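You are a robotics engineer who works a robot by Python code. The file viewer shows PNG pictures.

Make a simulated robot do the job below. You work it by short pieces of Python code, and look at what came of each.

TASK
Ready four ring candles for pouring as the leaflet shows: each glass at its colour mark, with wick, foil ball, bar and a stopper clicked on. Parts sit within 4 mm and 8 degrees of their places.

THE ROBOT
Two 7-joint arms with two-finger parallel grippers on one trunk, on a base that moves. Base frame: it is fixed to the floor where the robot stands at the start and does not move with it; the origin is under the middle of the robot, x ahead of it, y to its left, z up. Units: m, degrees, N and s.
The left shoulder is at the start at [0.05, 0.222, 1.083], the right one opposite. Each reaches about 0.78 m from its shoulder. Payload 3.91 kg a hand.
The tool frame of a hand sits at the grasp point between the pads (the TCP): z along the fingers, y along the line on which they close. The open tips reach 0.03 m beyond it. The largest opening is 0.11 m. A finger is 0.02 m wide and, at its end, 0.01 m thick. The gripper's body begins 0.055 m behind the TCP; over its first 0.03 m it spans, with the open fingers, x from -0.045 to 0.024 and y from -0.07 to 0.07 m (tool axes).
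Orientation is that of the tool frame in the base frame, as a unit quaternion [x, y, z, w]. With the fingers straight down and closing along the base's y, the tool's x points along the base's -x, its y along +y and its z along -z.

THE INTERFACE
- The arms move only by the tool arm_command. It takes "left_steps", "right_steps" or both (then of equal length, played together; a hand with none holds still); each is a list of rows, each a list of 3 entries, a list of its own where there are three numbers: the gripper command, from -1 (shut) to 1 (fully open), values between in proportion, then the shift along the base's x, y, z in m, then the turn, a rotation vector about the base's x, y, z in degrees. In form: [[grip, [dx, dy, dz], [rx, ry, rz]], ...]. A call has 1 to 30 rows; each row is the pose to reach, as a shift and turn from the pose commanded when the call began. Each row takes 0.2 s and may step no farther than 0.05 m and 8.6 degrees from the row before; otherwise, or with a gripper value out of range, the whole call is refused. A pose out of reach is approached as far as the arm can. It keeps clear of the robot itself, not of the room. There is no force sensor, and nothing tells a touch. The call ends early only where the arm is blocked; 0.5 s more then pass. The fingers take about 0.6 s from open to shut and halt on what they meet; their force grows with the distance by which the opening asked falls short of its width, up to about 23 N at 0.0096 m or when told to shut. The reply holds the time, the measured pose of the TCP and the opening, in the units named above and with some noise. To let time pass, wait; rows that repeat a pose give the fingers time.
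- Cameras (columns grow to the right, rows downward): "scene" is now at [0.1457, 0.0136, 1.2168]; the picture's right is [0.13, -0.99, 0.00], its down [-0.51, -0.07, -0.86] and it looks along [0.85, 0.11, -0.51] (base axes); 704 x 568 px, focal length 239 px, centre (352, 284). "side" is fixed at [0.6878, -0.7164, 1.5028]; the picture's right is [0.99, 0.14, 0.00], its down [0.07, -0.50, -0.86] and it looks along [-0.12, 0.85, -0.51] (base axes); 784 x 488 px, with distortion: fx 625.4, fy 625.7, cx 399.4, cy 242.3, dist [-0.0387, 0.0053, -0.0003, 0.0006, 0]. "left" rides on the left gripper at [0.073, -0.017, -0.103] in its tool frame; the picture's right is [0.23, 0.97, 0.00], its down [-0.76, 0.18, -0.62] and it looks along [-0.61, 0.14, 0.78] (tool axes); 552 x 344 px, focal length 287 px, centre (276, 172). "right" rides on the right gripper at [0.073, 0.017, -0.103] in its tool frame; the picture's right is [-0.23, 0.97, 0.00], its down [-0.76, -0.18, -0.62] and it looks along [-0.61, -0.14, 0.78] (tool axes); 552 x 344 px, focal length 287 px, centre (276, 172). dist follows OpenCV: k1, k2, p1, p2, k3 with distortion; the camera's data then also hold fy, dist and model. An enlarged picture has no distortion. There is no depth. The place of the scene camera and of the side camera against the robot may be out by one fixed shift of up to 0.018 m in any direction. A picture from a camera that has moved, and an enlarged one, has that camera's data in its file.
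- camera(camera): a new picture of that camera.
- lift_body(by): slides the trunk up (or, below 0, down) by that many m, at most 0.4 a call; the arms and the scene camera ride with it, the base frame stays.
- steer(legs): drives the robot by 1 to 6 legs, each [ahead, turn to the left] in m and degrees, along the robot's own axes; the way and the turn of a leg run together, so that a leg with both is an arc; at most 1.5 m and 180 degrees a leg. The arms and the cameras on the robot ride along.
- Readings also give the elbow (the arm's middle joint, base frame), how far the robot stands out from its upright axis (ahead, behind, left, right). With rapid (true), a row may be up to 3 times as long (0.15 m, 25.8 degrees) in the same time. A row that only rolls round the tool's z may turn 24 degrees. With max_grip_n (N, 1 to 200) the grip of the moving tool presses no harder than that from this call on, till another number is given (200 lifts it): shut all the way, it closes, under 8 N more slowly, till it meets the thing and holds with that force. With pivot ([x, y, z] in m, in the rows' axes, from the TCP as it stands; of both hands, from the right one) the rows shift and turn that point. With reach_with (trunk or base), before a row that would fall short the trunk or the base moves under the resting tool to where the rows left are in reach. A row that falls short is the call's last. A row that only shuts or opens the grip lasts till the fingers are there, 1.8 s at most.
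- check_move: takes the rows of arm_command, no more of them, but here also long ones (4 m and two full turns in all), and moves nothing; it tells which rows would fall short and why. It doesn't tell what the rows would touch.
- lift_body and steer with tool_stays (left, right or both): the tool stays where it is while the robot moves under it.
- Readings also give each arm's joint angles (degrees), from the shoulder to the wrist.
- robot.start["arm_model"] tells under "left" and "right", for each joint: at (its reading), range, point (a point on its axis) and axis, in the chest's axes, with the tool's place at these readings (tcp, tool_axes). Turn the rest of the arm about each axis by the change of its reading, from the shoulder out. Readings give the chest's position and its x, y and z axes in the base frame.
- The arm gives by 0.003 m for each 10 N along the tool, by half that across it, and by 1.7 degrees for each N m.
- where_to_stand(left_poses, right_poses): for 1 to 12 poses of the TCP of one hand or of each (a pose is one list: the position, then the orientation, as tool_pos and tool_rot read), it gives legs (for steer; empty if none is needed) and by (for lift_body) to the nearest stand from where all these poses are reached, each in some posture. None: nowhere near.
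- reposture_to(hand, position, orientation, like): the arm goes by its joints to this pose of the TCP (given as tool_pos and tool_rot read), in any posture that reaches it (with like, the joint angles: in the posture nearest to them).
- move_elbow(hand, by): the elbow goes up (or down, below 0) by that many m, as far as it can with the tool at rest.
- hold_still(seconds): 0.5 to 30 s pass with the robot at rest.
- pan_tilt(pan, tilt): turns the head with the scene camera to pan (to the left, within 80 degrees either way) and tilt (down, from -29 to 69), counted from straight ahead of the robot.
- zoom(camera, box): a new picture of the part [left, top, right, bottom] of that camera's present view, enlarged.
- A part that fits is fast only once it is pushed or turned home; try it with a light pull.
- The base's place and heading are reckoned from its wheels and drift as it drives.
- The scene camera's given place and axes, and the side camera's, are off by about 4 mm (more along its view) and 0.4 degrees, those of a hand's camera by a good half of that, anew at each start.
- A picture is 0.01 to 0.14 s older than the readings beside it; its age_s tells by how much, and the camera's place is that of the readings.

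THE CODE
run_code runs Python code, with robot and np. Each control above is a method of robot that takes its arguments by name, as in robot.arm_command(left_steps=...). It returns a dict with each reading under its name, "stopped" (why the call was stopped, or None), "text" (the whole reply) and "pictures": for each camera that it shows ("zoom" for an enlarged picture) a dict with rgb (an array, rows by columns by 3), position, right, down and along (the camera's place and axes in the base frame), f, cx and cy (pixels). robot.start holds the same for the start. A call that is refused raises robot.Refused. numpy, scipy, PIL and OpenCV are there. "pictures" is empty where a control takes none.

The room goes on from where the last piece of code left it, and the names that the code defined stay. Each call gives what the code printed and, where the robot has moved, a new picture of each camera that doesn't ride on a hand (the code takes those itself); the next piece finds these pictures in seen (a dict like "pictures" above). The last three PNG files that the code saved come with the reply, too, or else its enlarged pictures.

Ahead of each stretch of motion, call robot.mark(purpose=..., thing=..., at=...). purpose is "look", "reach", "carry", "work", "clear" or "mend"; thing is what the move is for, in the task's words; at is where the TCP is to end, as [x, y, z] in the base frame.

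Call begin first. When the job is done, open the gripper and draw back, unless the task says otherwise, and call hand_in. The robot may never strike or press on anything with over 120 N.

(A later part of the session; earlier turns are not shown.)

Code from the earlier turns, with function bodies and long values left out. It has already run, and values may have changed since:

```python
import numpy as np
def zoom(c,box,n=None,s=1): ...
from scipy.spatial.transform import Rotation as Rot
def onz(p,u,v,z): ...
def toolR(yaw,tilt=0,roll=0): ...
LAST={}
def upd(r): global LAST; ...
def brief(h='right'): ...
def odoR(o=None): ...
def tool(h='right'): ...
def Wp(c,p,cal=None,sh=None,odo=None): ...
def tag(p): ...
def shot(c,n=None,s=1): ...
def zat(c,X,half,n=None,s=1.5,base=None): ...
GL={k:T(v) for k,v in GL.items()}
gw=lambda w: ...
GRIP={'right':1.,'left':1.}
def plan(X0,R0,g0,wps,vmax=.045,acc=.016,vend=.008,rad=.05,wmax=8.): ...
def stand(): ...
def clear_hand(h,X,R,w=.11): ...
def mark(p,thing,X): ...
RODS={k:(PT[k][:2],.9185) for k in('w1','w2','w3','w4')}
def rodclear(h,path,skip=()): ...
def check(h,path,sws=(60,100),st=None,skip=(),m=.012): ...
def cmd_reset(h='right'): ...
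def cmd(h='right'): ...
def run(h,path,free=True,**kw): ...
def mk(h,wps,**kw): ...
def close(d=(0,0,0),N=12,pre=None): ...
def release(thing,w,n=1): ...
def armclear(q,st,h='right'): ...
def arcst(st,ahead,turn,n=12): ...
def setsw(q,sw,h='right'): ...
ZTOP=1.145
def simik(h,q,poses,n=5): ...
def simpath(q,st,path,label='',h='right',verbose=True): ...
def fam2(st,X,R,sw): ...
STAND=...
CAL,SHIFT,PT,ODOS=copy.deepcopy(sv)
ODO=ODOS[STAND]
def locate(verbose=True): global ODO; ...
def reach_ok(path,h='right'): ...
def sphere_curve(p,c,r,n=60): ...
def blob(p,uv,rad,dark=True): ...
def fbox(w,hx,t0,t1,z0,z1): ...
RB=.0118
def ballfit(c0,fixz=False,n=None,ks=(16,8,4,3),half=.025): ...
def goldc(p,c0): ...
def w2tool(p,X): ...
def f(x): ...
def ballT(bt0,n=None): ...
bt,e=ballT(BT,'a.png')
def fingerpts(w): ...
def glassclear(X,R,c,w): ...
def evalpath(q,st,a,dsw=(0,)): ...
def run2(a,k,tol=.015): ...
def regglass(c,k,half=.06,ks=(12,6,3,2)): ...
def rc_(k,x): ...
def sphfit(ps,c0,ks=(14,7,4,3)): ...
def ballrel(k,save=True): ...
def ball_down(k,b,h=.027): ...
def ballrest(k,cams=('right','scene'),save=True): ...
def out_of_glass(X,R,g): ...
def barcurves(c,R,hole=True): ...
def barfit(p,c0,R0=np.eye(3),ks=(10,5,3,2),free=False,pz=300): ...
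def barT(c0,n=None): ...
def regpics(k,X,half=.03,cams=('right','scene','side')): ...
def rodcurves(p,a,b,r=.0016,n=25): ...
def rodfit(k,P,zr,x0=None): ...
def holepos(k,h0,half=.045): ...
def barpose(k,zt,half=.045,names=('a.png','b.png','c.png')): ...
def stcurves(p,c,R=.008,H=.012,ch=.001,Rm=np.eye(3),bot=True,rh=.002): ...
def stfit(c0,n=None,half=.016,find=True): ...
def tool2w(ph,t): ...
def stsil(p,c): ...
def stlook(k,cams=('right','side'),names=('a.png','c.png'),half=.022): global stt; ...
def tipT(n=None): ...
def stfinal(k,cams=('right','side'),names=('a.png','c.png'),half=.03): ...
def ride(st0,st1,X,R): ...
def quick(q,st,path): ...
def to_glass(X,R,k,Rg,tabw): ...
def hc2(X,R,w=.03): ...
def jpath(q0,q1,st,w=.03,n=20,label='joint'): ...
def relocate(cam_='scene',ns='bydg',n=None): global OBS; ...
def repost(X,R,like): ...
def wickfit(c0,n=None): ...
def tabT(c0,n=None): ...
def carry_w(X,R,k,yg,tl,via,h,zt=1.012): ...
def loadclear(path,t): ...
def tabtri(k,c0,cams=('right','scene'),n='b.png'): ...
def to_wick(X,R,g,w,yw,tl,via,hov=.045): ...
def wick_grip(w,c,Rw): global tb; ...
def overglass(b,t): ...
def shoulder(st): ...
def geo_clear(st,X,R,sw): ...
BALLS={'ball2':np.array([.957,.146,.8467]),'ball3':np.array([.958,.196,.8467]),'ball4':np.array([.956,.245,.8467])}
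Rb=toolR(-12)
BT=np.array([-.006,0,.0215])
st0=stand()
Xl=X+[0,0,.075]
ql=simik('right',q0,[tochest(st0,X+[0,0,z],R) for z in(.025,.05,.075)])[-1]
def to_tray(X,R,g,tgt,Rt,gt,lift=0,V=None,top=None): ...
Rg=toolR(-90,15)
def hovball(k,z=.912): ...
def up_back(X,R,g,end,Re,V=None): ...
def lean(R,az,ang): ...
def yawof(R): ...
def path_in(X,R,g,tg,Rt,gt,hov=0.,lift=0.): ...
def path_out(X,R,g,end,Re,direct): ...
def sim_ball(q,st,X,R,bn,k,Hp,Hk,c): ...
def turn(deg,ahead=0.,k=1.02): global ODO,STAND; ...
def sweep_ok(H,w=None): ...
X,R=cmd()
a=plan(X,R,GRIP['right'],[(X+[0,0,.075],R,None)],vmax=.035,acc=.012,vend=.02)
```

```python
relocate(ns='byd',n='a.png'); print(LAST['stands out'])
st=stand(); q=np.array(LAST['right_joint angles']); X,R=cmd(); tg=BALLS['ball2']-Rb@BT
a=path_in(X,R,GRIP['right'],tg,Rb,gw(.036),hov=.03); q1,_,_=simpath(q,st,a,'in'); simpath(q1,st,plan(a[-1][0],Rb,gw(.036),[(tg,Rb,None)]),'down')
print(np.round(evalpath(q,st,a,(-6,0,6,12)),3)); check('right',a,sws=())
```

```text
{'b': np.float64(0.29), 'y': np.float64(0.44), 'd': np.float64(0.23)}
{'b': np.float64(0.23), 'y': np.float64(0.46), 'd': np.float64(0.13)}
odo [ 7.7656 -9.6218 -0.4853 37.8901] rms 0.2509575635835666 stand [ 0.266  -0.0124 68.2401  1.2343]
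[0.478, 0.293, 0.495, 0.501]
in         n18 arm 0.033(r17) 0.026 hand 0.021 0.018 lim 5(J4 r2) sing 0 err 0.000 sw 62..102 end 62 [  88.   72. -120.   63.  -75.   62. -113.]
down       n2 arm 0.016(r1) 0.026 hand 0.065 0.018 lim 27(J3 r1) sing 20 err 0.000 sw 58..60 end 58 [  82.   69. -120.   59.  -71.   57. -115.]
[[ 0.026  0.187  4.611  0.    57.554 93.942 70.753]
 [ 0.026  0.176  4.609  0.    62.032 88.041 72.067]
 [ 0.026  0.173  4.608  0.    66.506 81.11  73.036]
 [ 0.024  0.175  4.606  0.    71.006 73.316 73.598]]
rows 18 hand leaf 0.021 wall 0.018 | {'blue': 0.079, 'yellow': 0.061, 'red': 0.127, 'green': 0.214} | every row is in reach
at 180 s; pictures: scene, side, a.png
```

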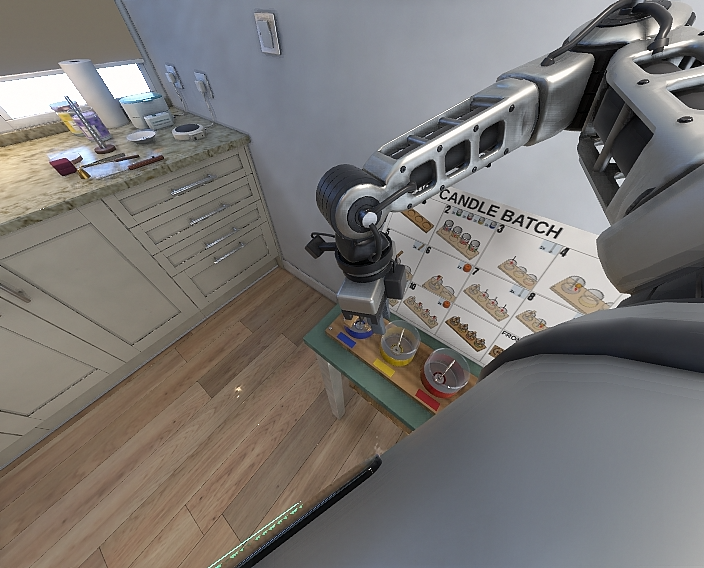

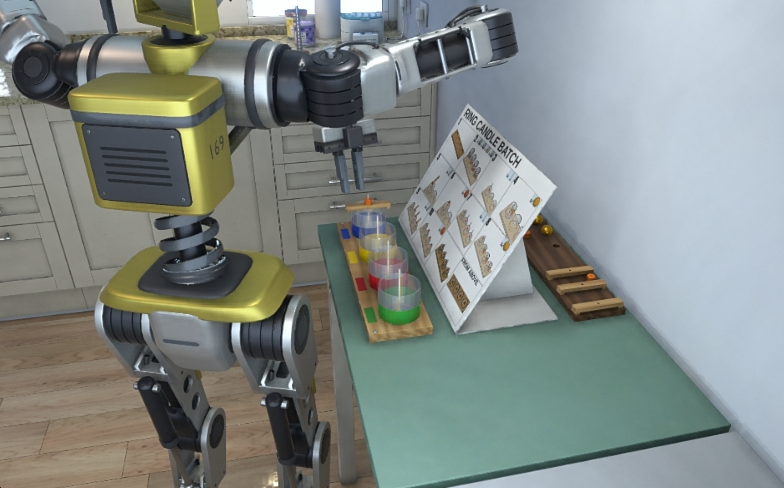

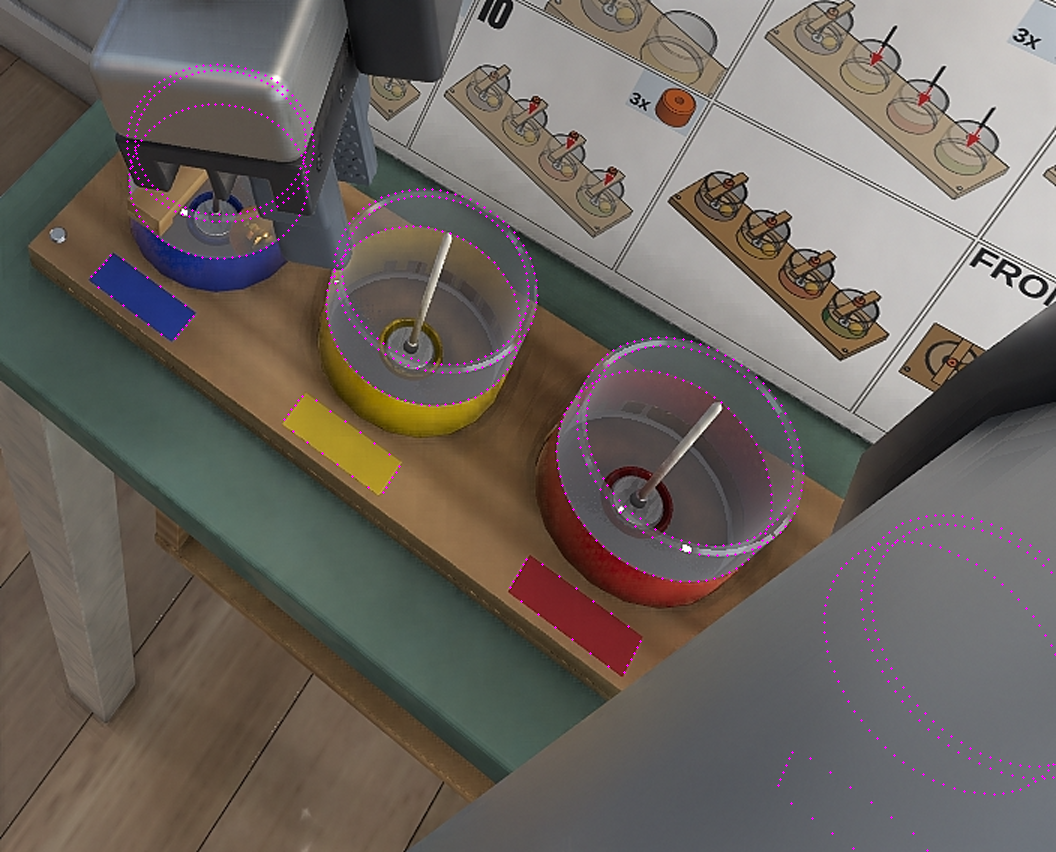

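```python
b0=shot('scene'); p=Wp('scene',tag(zoom('scene',[300,340,460,470],'a.png',1.5)))
print(p['position'])
pz=zat('scene',np.array([.58,.08,.85]),.16,base=b0)
for nm,uv in(('corner top',(160,515)),('corner bot',(175,555)),('edge',(470,795)),('leg foot near',(107,720)),('leg foot l',(68,690)),('leg foot r',(135,685))):
    print(nm,[np.round(onz(pz,uv[0]/1.5,uv[1]/1.5,z),3) for z in(0,.15,.3,.6)])
```

```text
[0.3559 0.0749 1.3218]
corner top [array([0.673, 0.337, 0.   ]), array([0.637, 0.307, 0.15 ]), array([0.601, 0.278, 0.3  ]), array([0.529, 0.218, 0.6  ])]
corner bot [array([0.652, 0.302, 0.   ]), array([0.619, 0.276, 0.15 ]), array([0.585, 0.25 , 0.3  ]), array([0.518, 0.199, 0.6  ])]
edge [array([ 0.654, -0.029,  0.   ]), array([ 0.62 , -0.017,  0.15 ]), array([ 0.587, -0.005,  0.3  ]), array([0.519, 0.018, 0.6  ])]
leg foot near [array([0.5  , 0.262, 0.   ]), array([0.484, 0.241, 0.15 ]), array([0.468, 0.22 , 0.3  ]), array([0.435, 0.177, 0.6  ])]
leg foot l [array([0.497, 0.306, 0.   ]), array([0.481, 0.28 , 0.15 ]), array([0.465, 0.254, 0.3  ]), array([0.433, 0.201, 0.6  ])]
leg foot r [array([0.539, 0.26 , 0.   ]), array([0.518, 0.239, 0.15 ]), array([0.497, 0.218, 0.3  ]), array([0.456, 0.176, 0.6  ])]
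at 180 s; pictures: a.png
```

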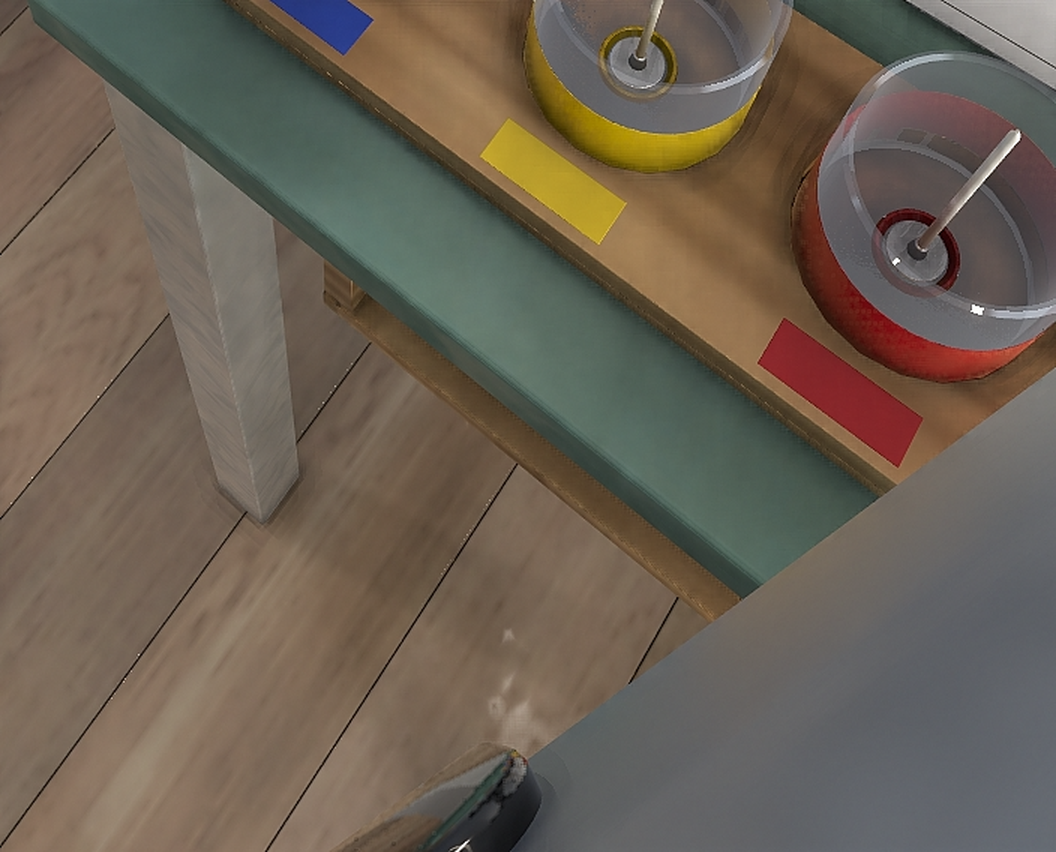

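```python
mark('reach','foil ball',tg)
if run('right',a):
    brief(); print(armclear(LAST['right_joint angles'],stand()))
    b_,e,p=ballfit(BALLS['ball2'].copy(),n='a.png'); t_=w2tool(p,b_); print(b_,e,t_); shot('right','b.png',2)
```

```text
t 184.2 stop None right X [0.9505 0.1486 0.8973] grip 0.0356 q [86.9, 71.5, -119.2, 61.5, -74.2, 61.5, -113.4] sw 62 elb [ 0.7888 -0.0508  1.2186] chest z 1.2349
(np.float64(0.03206562285225594), np.float64(0.023933183483698148), array([ 0.7888, -0.0486,  1.2187]))
[0.9574 0.1464 0.8449] 0.5369772216933377 [-0.0057 -0.0008  0.0506]
at 184 s; pictures: scene, side, a.png, b.png
```

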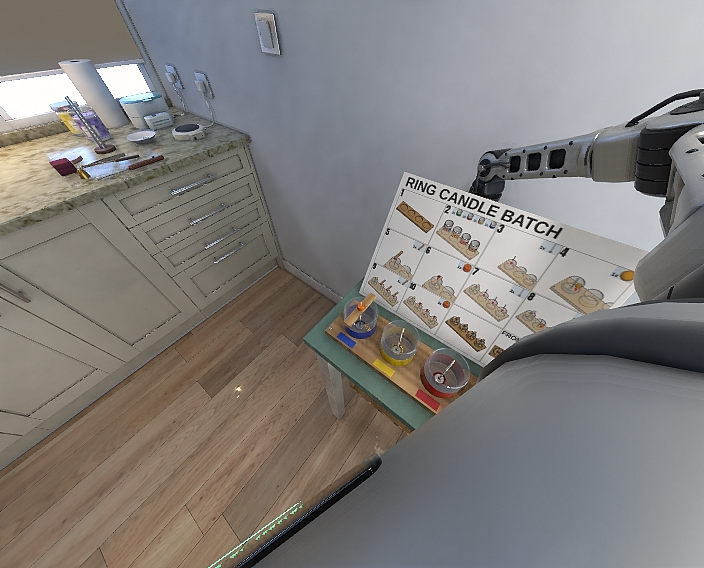

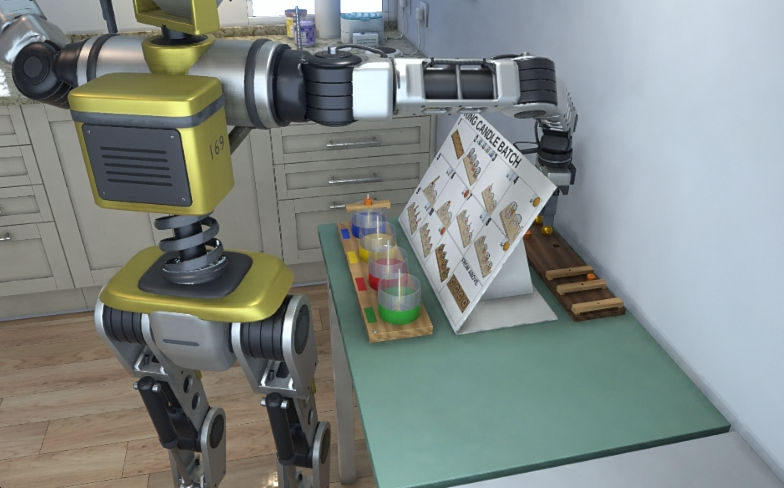

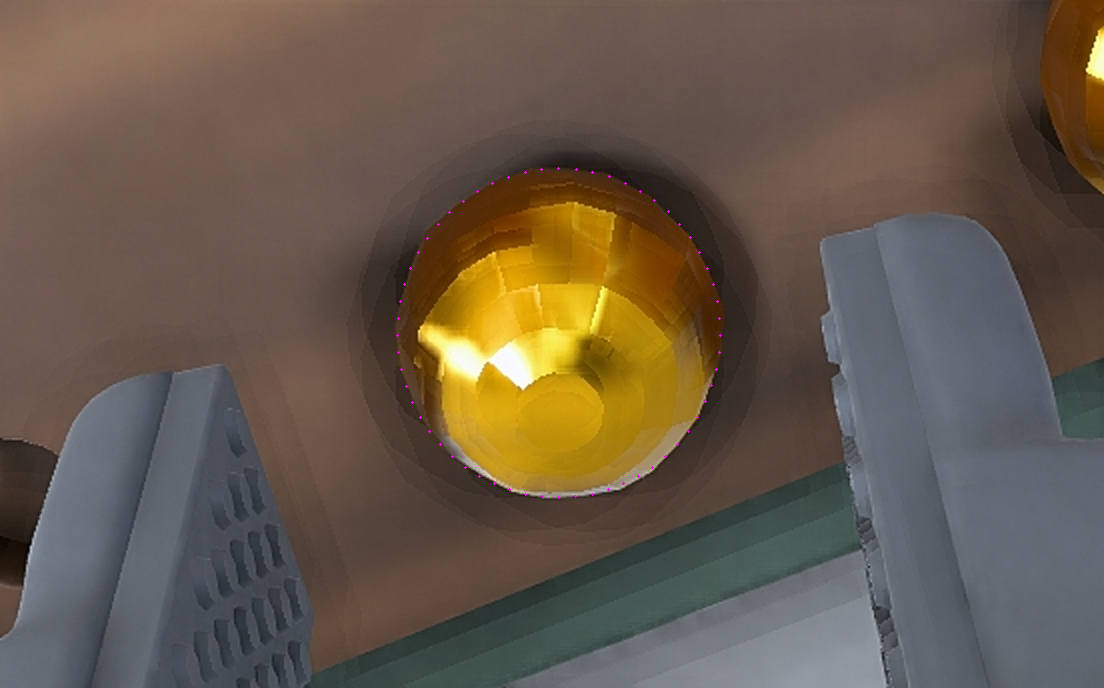

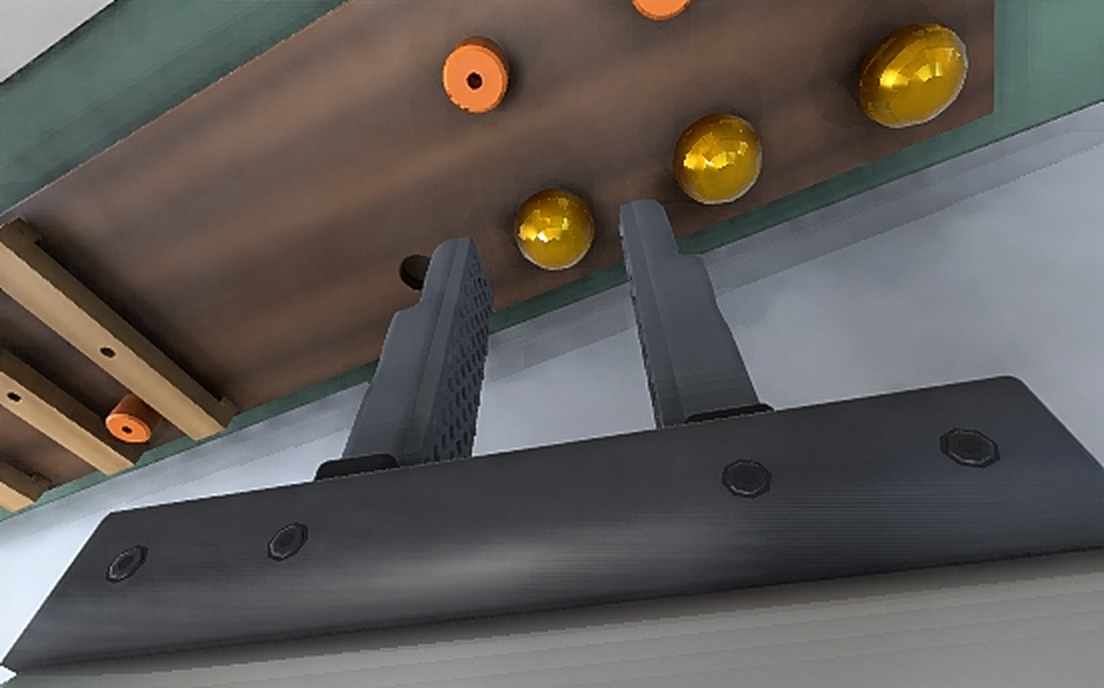

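```python
for n in('ball3','ball4'):
    bb,e,_=ballfit(BALLS[n].copy(),fixz=True); print(n,bb,e)
def ball_grip(t_):
    global bt
    X,R=cmd(); d=R@(t_-BT); b=mk('right',[(X+[d[0],d[1],d[2]*.4],R,None,.006),(X+d,R,None)],vmax=.02,acc=.008,vend=.004)
    qq,cl,lim=simpath(LAST['right_joint angles'],stand(),b,'down')
    if not(cl>.011 and reach_ok(b) and run('right',b)): return False
    t2,e=ballT(BT); print('ball in tool',t2,e); d=t2-BT
    if np.abs(d).max()>.004: return False
    d=np.where(np.abs(d)>.001,d,0); close(cmd()[1]@d,N=8,pre=gw(.032) if d.any() else None); brief()
    bt,e=ballT(BT,'a.png'); print('held',bt,e); return True
if ball_grip(t_):
    st=stand(); q=np.array(LAST['right_joint angles']); X,R=cmd(); hv=np.r_[GL['yellow'][:2]+[0,-.021],.912]-Rg@bt
    b=path_out(X,R,-1.,hv,Rg,True); simpath(q,st,b,'back'); print(np.round(evalpath(q,st,b,(-5,0,5)),3)); check('right',[(x_,r_,gw(.023)) for x_,r_,g in b],sws=())
    Q,dl=loadclear(b,bt); print('ball to leaflet',dl-RB,{k:round((np.hypot(np.linalg.norm(Q[:,:2]-c,axis=1),np.maximum(0,Q[:,2]-zt))-RB-.0016).min(),4) for k,(c,zt) in RODS.items()})
```

```text
ball3 [0.9571 0.1958 0.8456] 0.5362045480233955
ball4 [0.957  0.2453 0.8453] 0.5070083487123832
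down       n4 arm 0.016(r3) 0.026 hand 0.060 0.018 lim 27(J3 r2) sing 18 err 0.000 sw 58..61 end 58 [  82.   69. -120.   59.  -71.   57. -115.]
ball in tool [-0.0064 -0.0004  0.0233] 0.42059703582834
t 186.7 stop None right X [0.9514 0.1468 0.8687] grip 0.0228 q [81.4, 68.9, -118.8, 58.2, -71.3, 57.4, -115.0] sw 58 elb [ 0.7837 -0.0374  1.2066] chest z 1.2349
held [-0.0069  0.0003  0.0214] 0.5336648414208354
back       n21 arm 0.025(r0) 0.026 hand 0.024 0.018 lim 7(J4 r17) sing 5 err 0.000 sw 61..100 end 75 [  93.   62. -123.  133.  -99.   77.   49.]
[[  0.026   4.861   6.962   0.     68.945 101.256  58.967]
 [  0.025   4.541   6.96    0.     74.55   93.114  62.085]
 [  0.02    4.417   6.959   0.     79.499  84.368  64.203]]
rows 21 hand leaf 0.022 wall 0.018 | {'blue': 0.064, 'yellow': 0.01, 'red': 0.072, 'green': 0.169} | every row is in reach
ball to leaflet 0.015991342469282015 {'blue': np.float64(0.1048), 'yellow': np.float64(0.0076), 'red': np.float64(0.0636), 'green': np.float64(0.1609)}
at 187 s; pictures: scene, side, a.png
```

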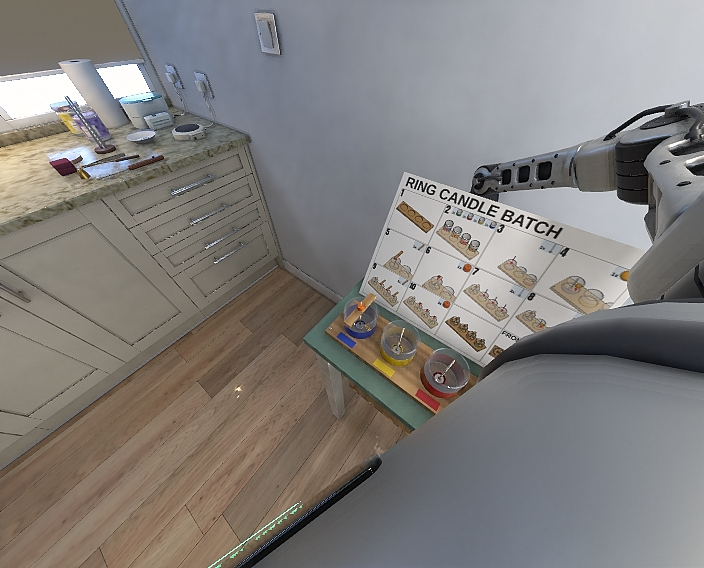

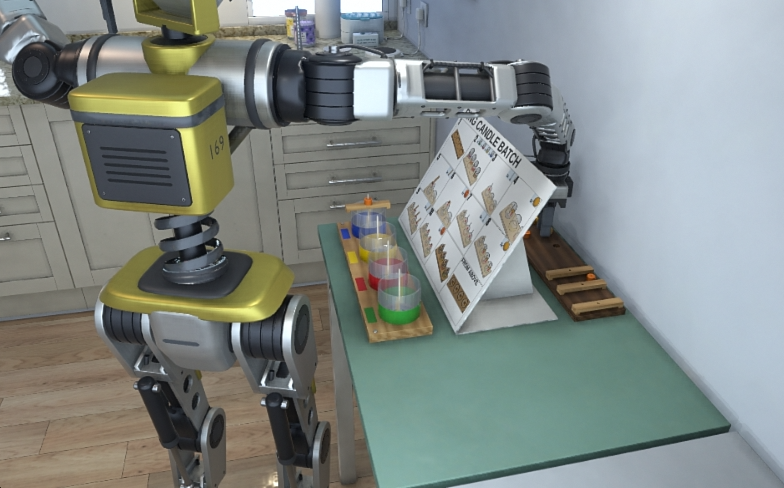

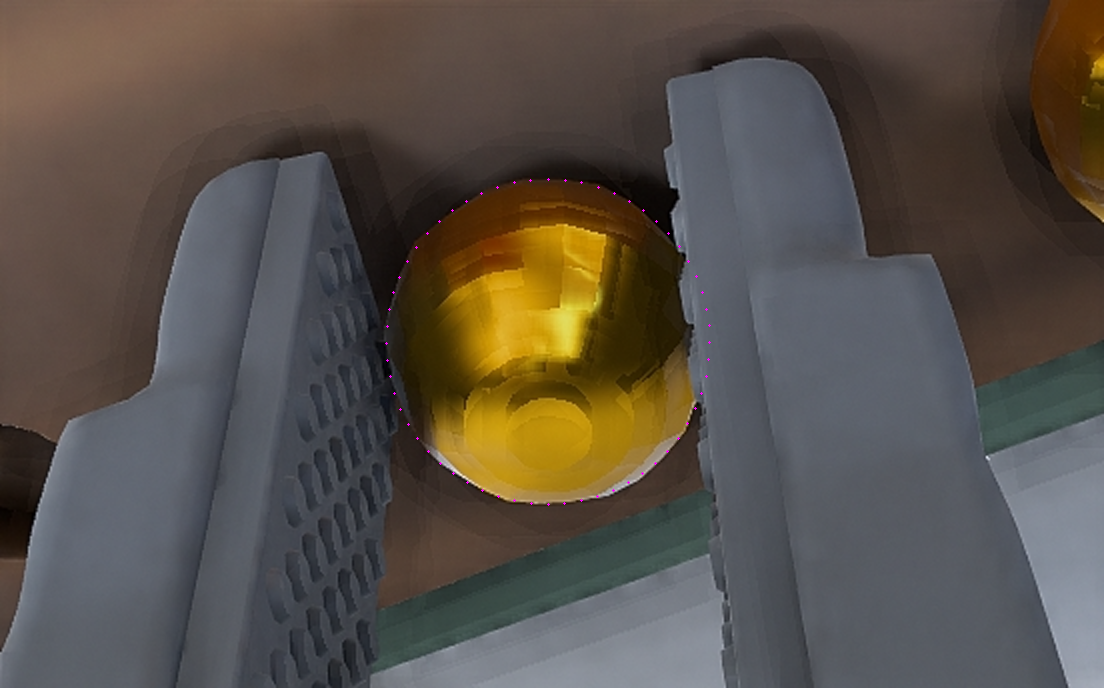

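```python
mark('carry','foil ball',hv+[0,.004,-.05])
if run('right',b):
    brief(); bt,e=ballT(bt); print(bt,e); bh,bf=ballrel('yellow')
```

```text
t 191.4 stop None right X [0.586  0.125  0.9306] grip 0.0228 q [93.0, 62.1, -123.6, 132.8, -98.7, 76.3, 48.7] sw 74 elb [ 0.7825 -0.0002  1.2344] chest z 1.2368
[-0.0069  0.0001  0.0219] 0.7717076493769385
right [-1.4956 -0.0564 -0.9761] 0.26
scene [-0.1706 -0.0675  0.0385] 0.28
side [-0.2201  0.3103 -0.0746] 0.25
hand [  1.7667 -20.3936  79.9384] fixed [  2.0419 -18.6102  78.3819] 0.48831864771871636
at 191 s; pictures: scene, side, a.png, b.png, c.png
```

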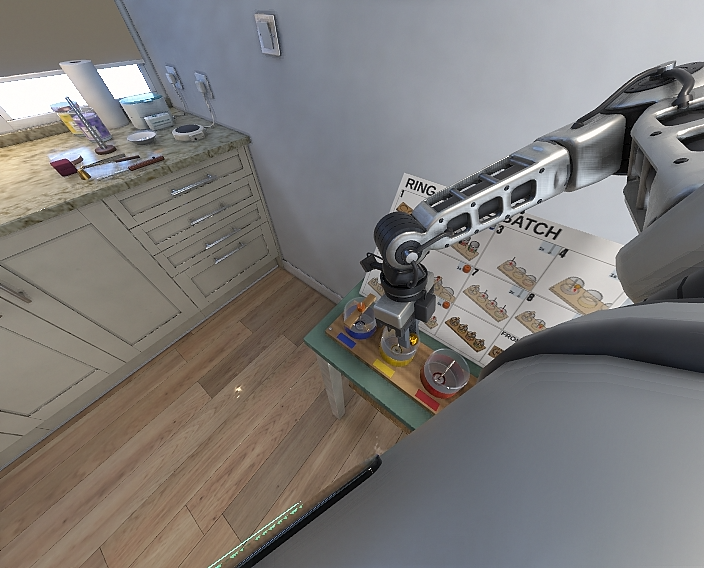

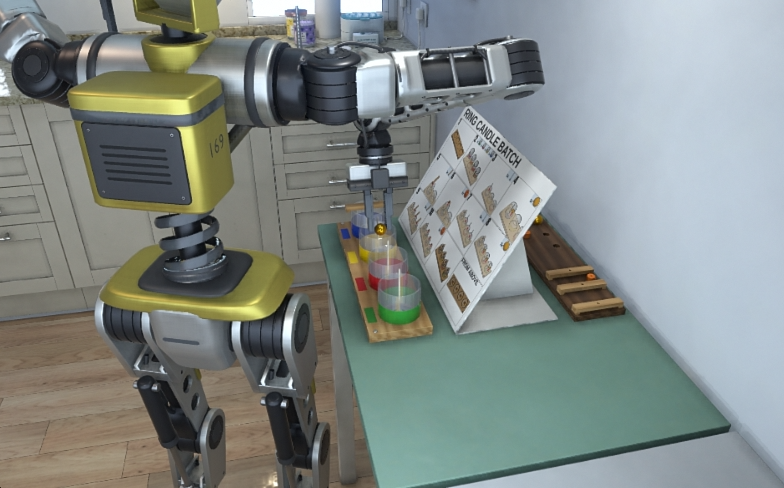

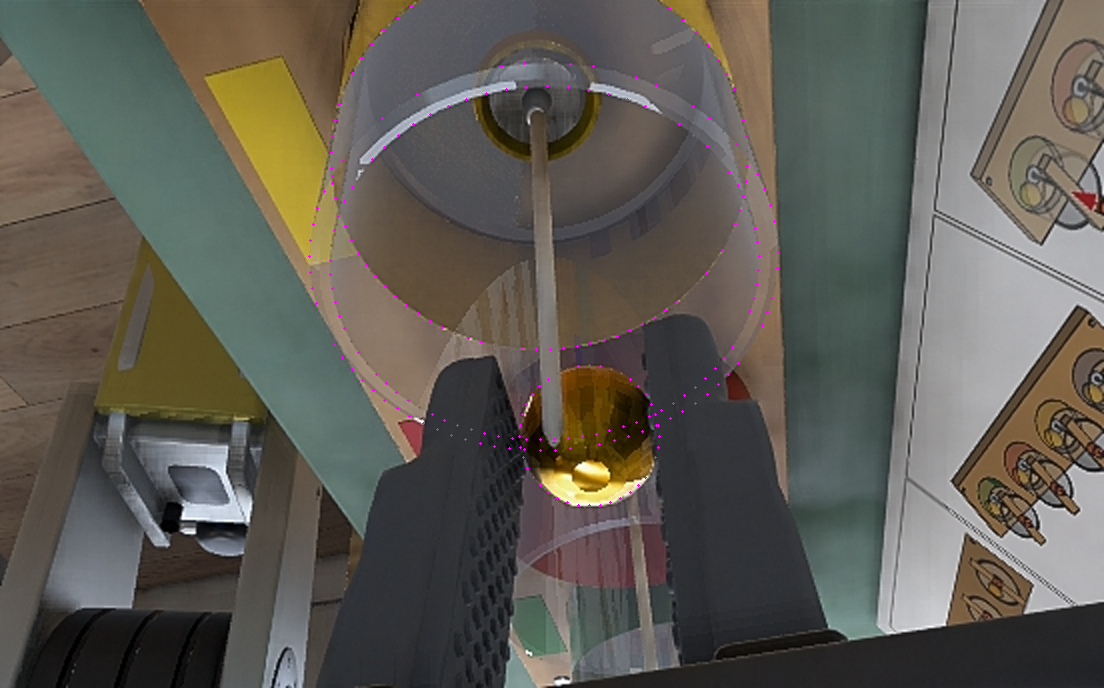

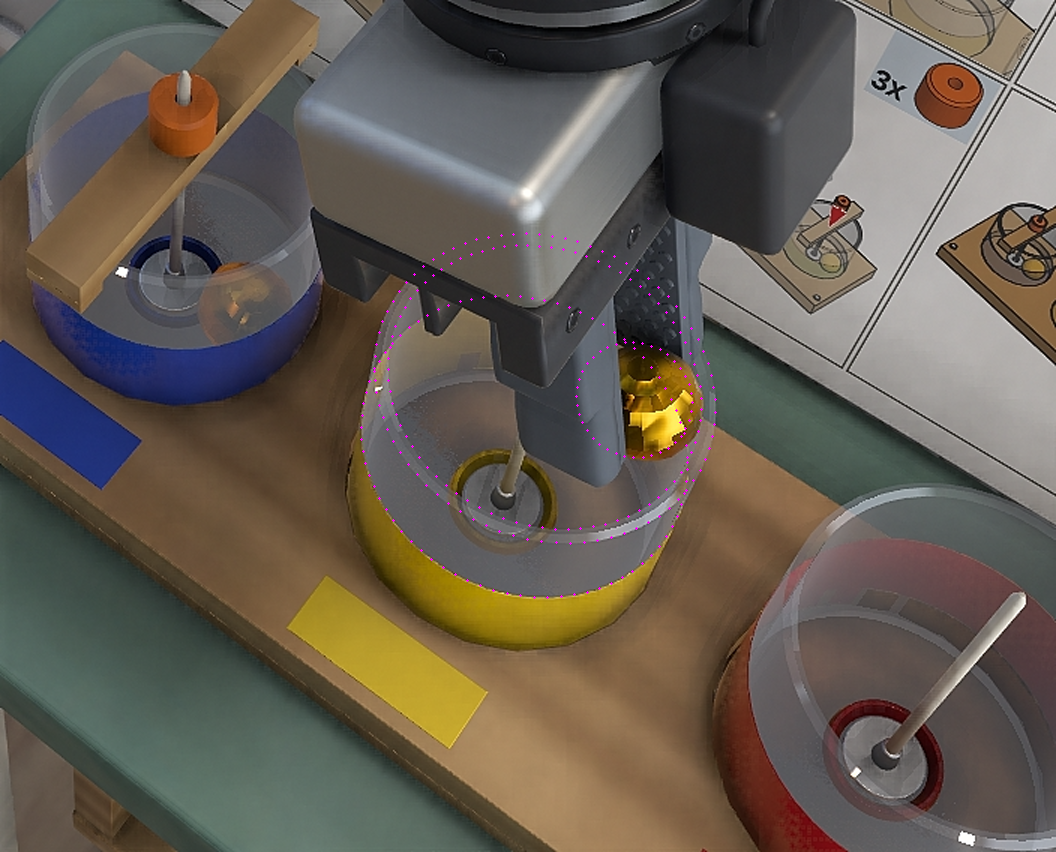

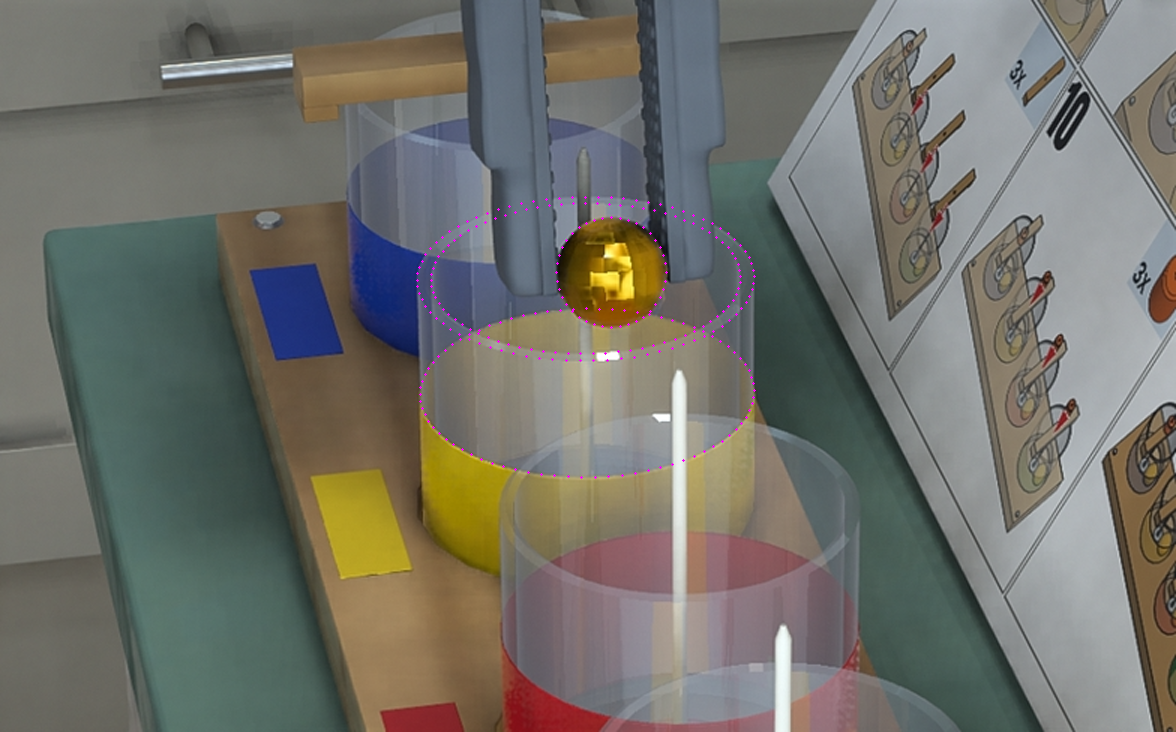

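```python
def ball_in(k,b,h=.027):
    d=GL[k]+[0,-.017,.0046+h]-b; X,R=cmd()
    a=plan(X,R,GRIP['right'],[(X+[d[0],d[1],-.004],R,None,.003),(X+d,R,None)],vmax=.014,acc=.006,vend=.004)
    aw=[(x_,r_,gw(.023)) for x_,r_,g in a]; rc=rodclear('right',aw); print(rc); _,cl,lim=simpath(LAST['right_joint angles'],stand(),aw,'in')
    if min(v for n,v in rc.items() if n!=k)>.008 and rc[k]>.003 and cl>.015 and reach_ok(a):
        ok=run('right',a); brief(); return ok
    return False
if ball_in('yellow',(bh+bf)/2):
    bt,e=ballT(bt); print(bt,e); bh,bf=ballrel('yellow')
```

```text
{'blue': np.float64(0.019), 'yellow': np.float64(0.007), 'red': np.float64(0.064), 'green': np.float64(0.159)}
in         n5 arm 0.058(r4) 0.169 hand 0.055 0.366 lim 12(J4 r0) sing 29 err 0.000 sw 71..74 end 71 [  86.   58. -126.  127. -105.   70.   50.]
t 192.8 stop None right X [0.5848 0.1258 0.8857] grip 0.0228 q [84.8, 58.7, -123.3, 127.5, -104.6, 72.0, 49.5] sw 73 elb [0.7807 0.0138 1.2081] chest z 1.2336
[-0.0072  0.0001  0.0223] 0.8240805407287395
right [-3.4395  0.5814 -0.5249] 0.28
scene [ 0.2275  0.0389 -0.7998] 0.27
side [-0.2405  0.2933 -0.0413] 0.27
hand [ -0.1529 -17.4716  32.6174] fixed [  0.5518 -14.3959  30.6478] 0.5832848806946718
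at 193 s; pictures: scene, side, a.png, b.png, c.png
```

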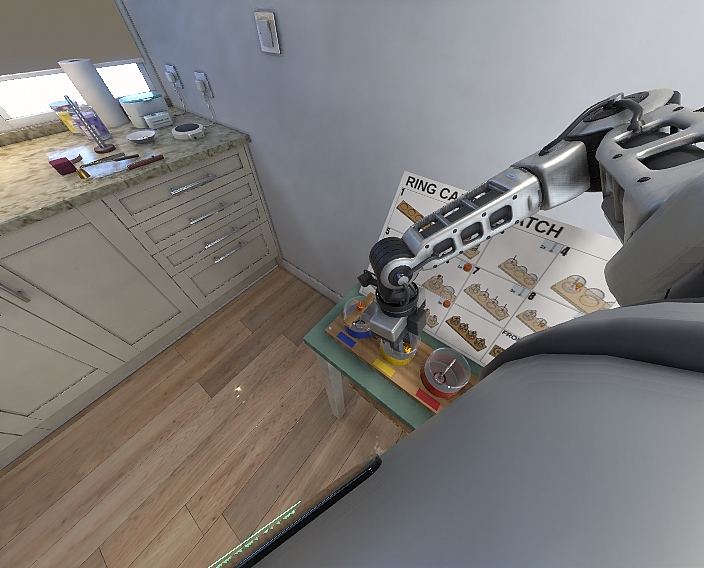

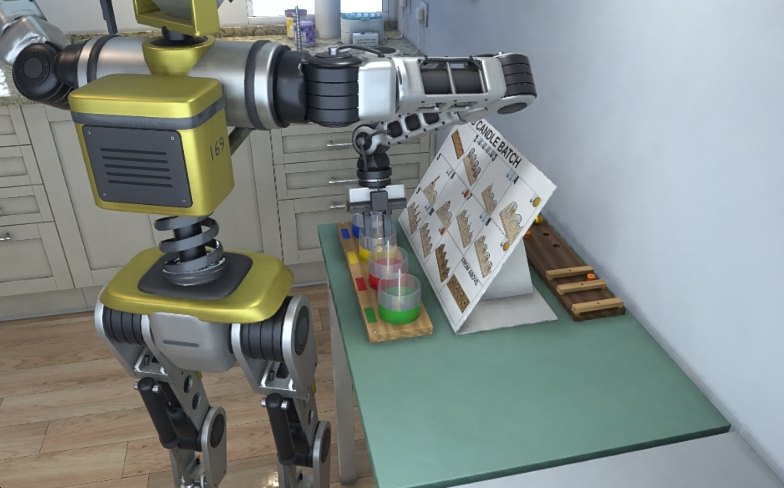

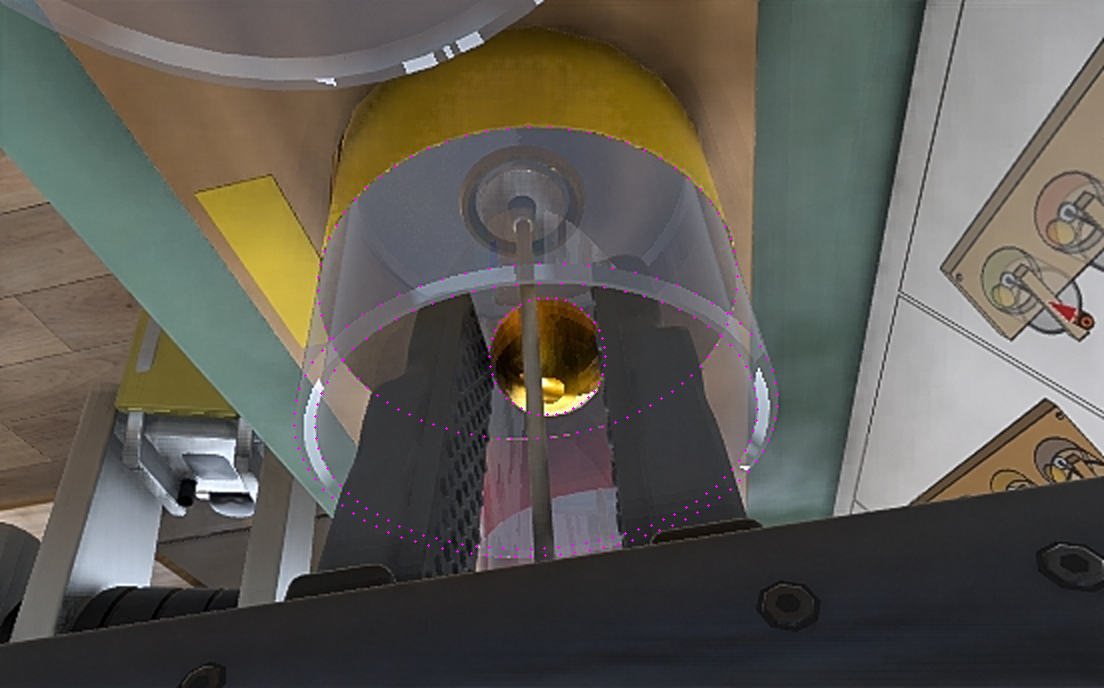

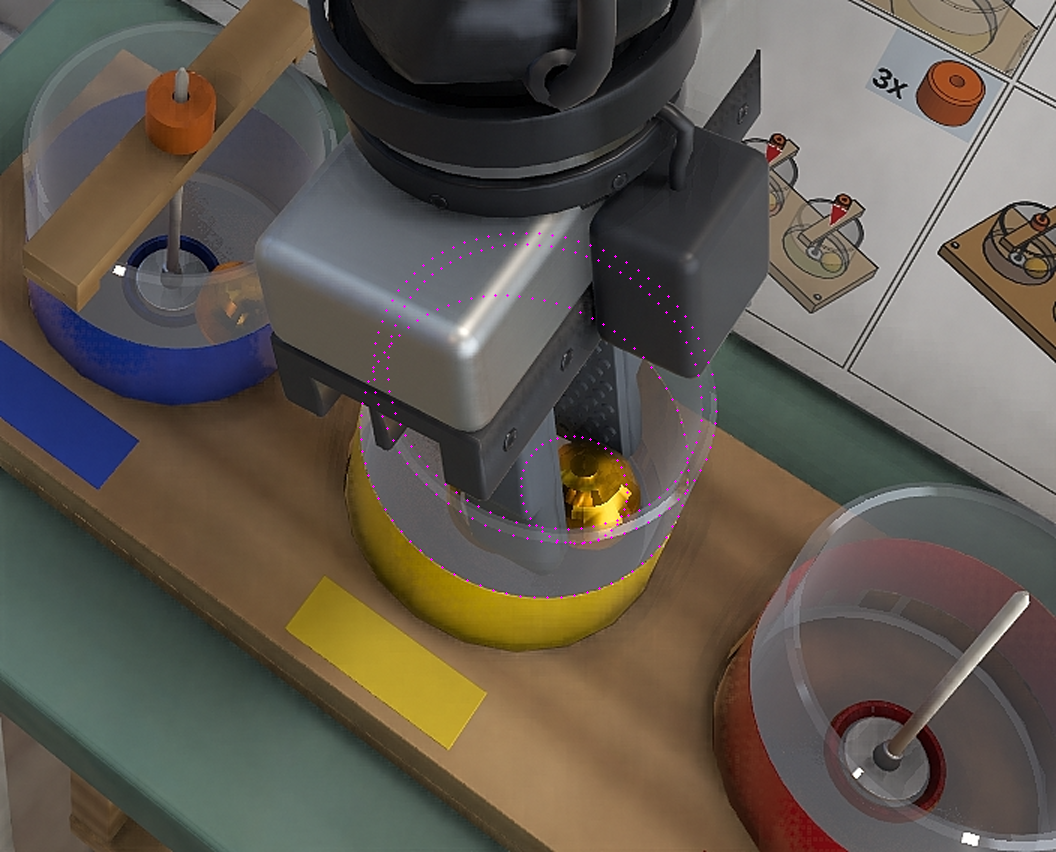

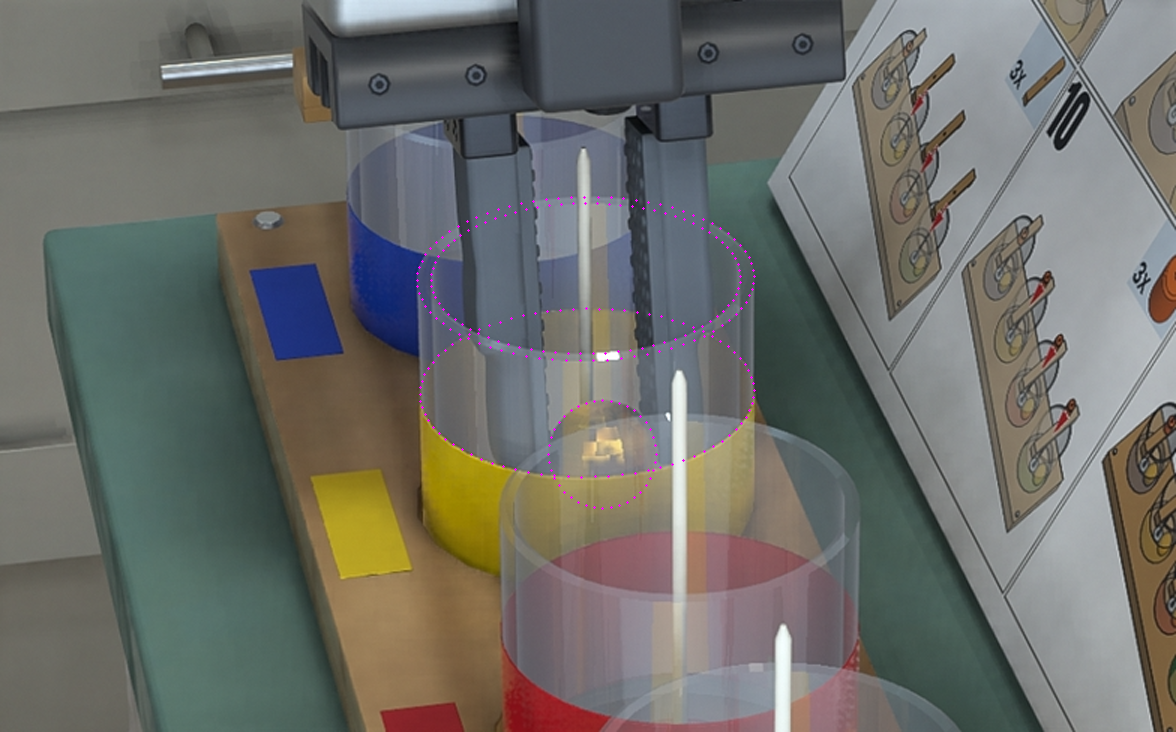

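```python
release('foil ball',.027,2); brief(); ballrest('yellow')
```

```text
t 193.5 stop None right X [0.5848 0.1258 0.8859] grip 0.0269 q [84.7, 58.7, -123.3, 127.4, -104.6, 72.0, 49.5] sw 73 elb [0.7772 0.0148 1.2091] chest z 1.2338
ball at [  1.3741 -21.9193  16.424 ] 0.4779221556840527
at 194 s; pictures: scene, side, a.png, b.png
```

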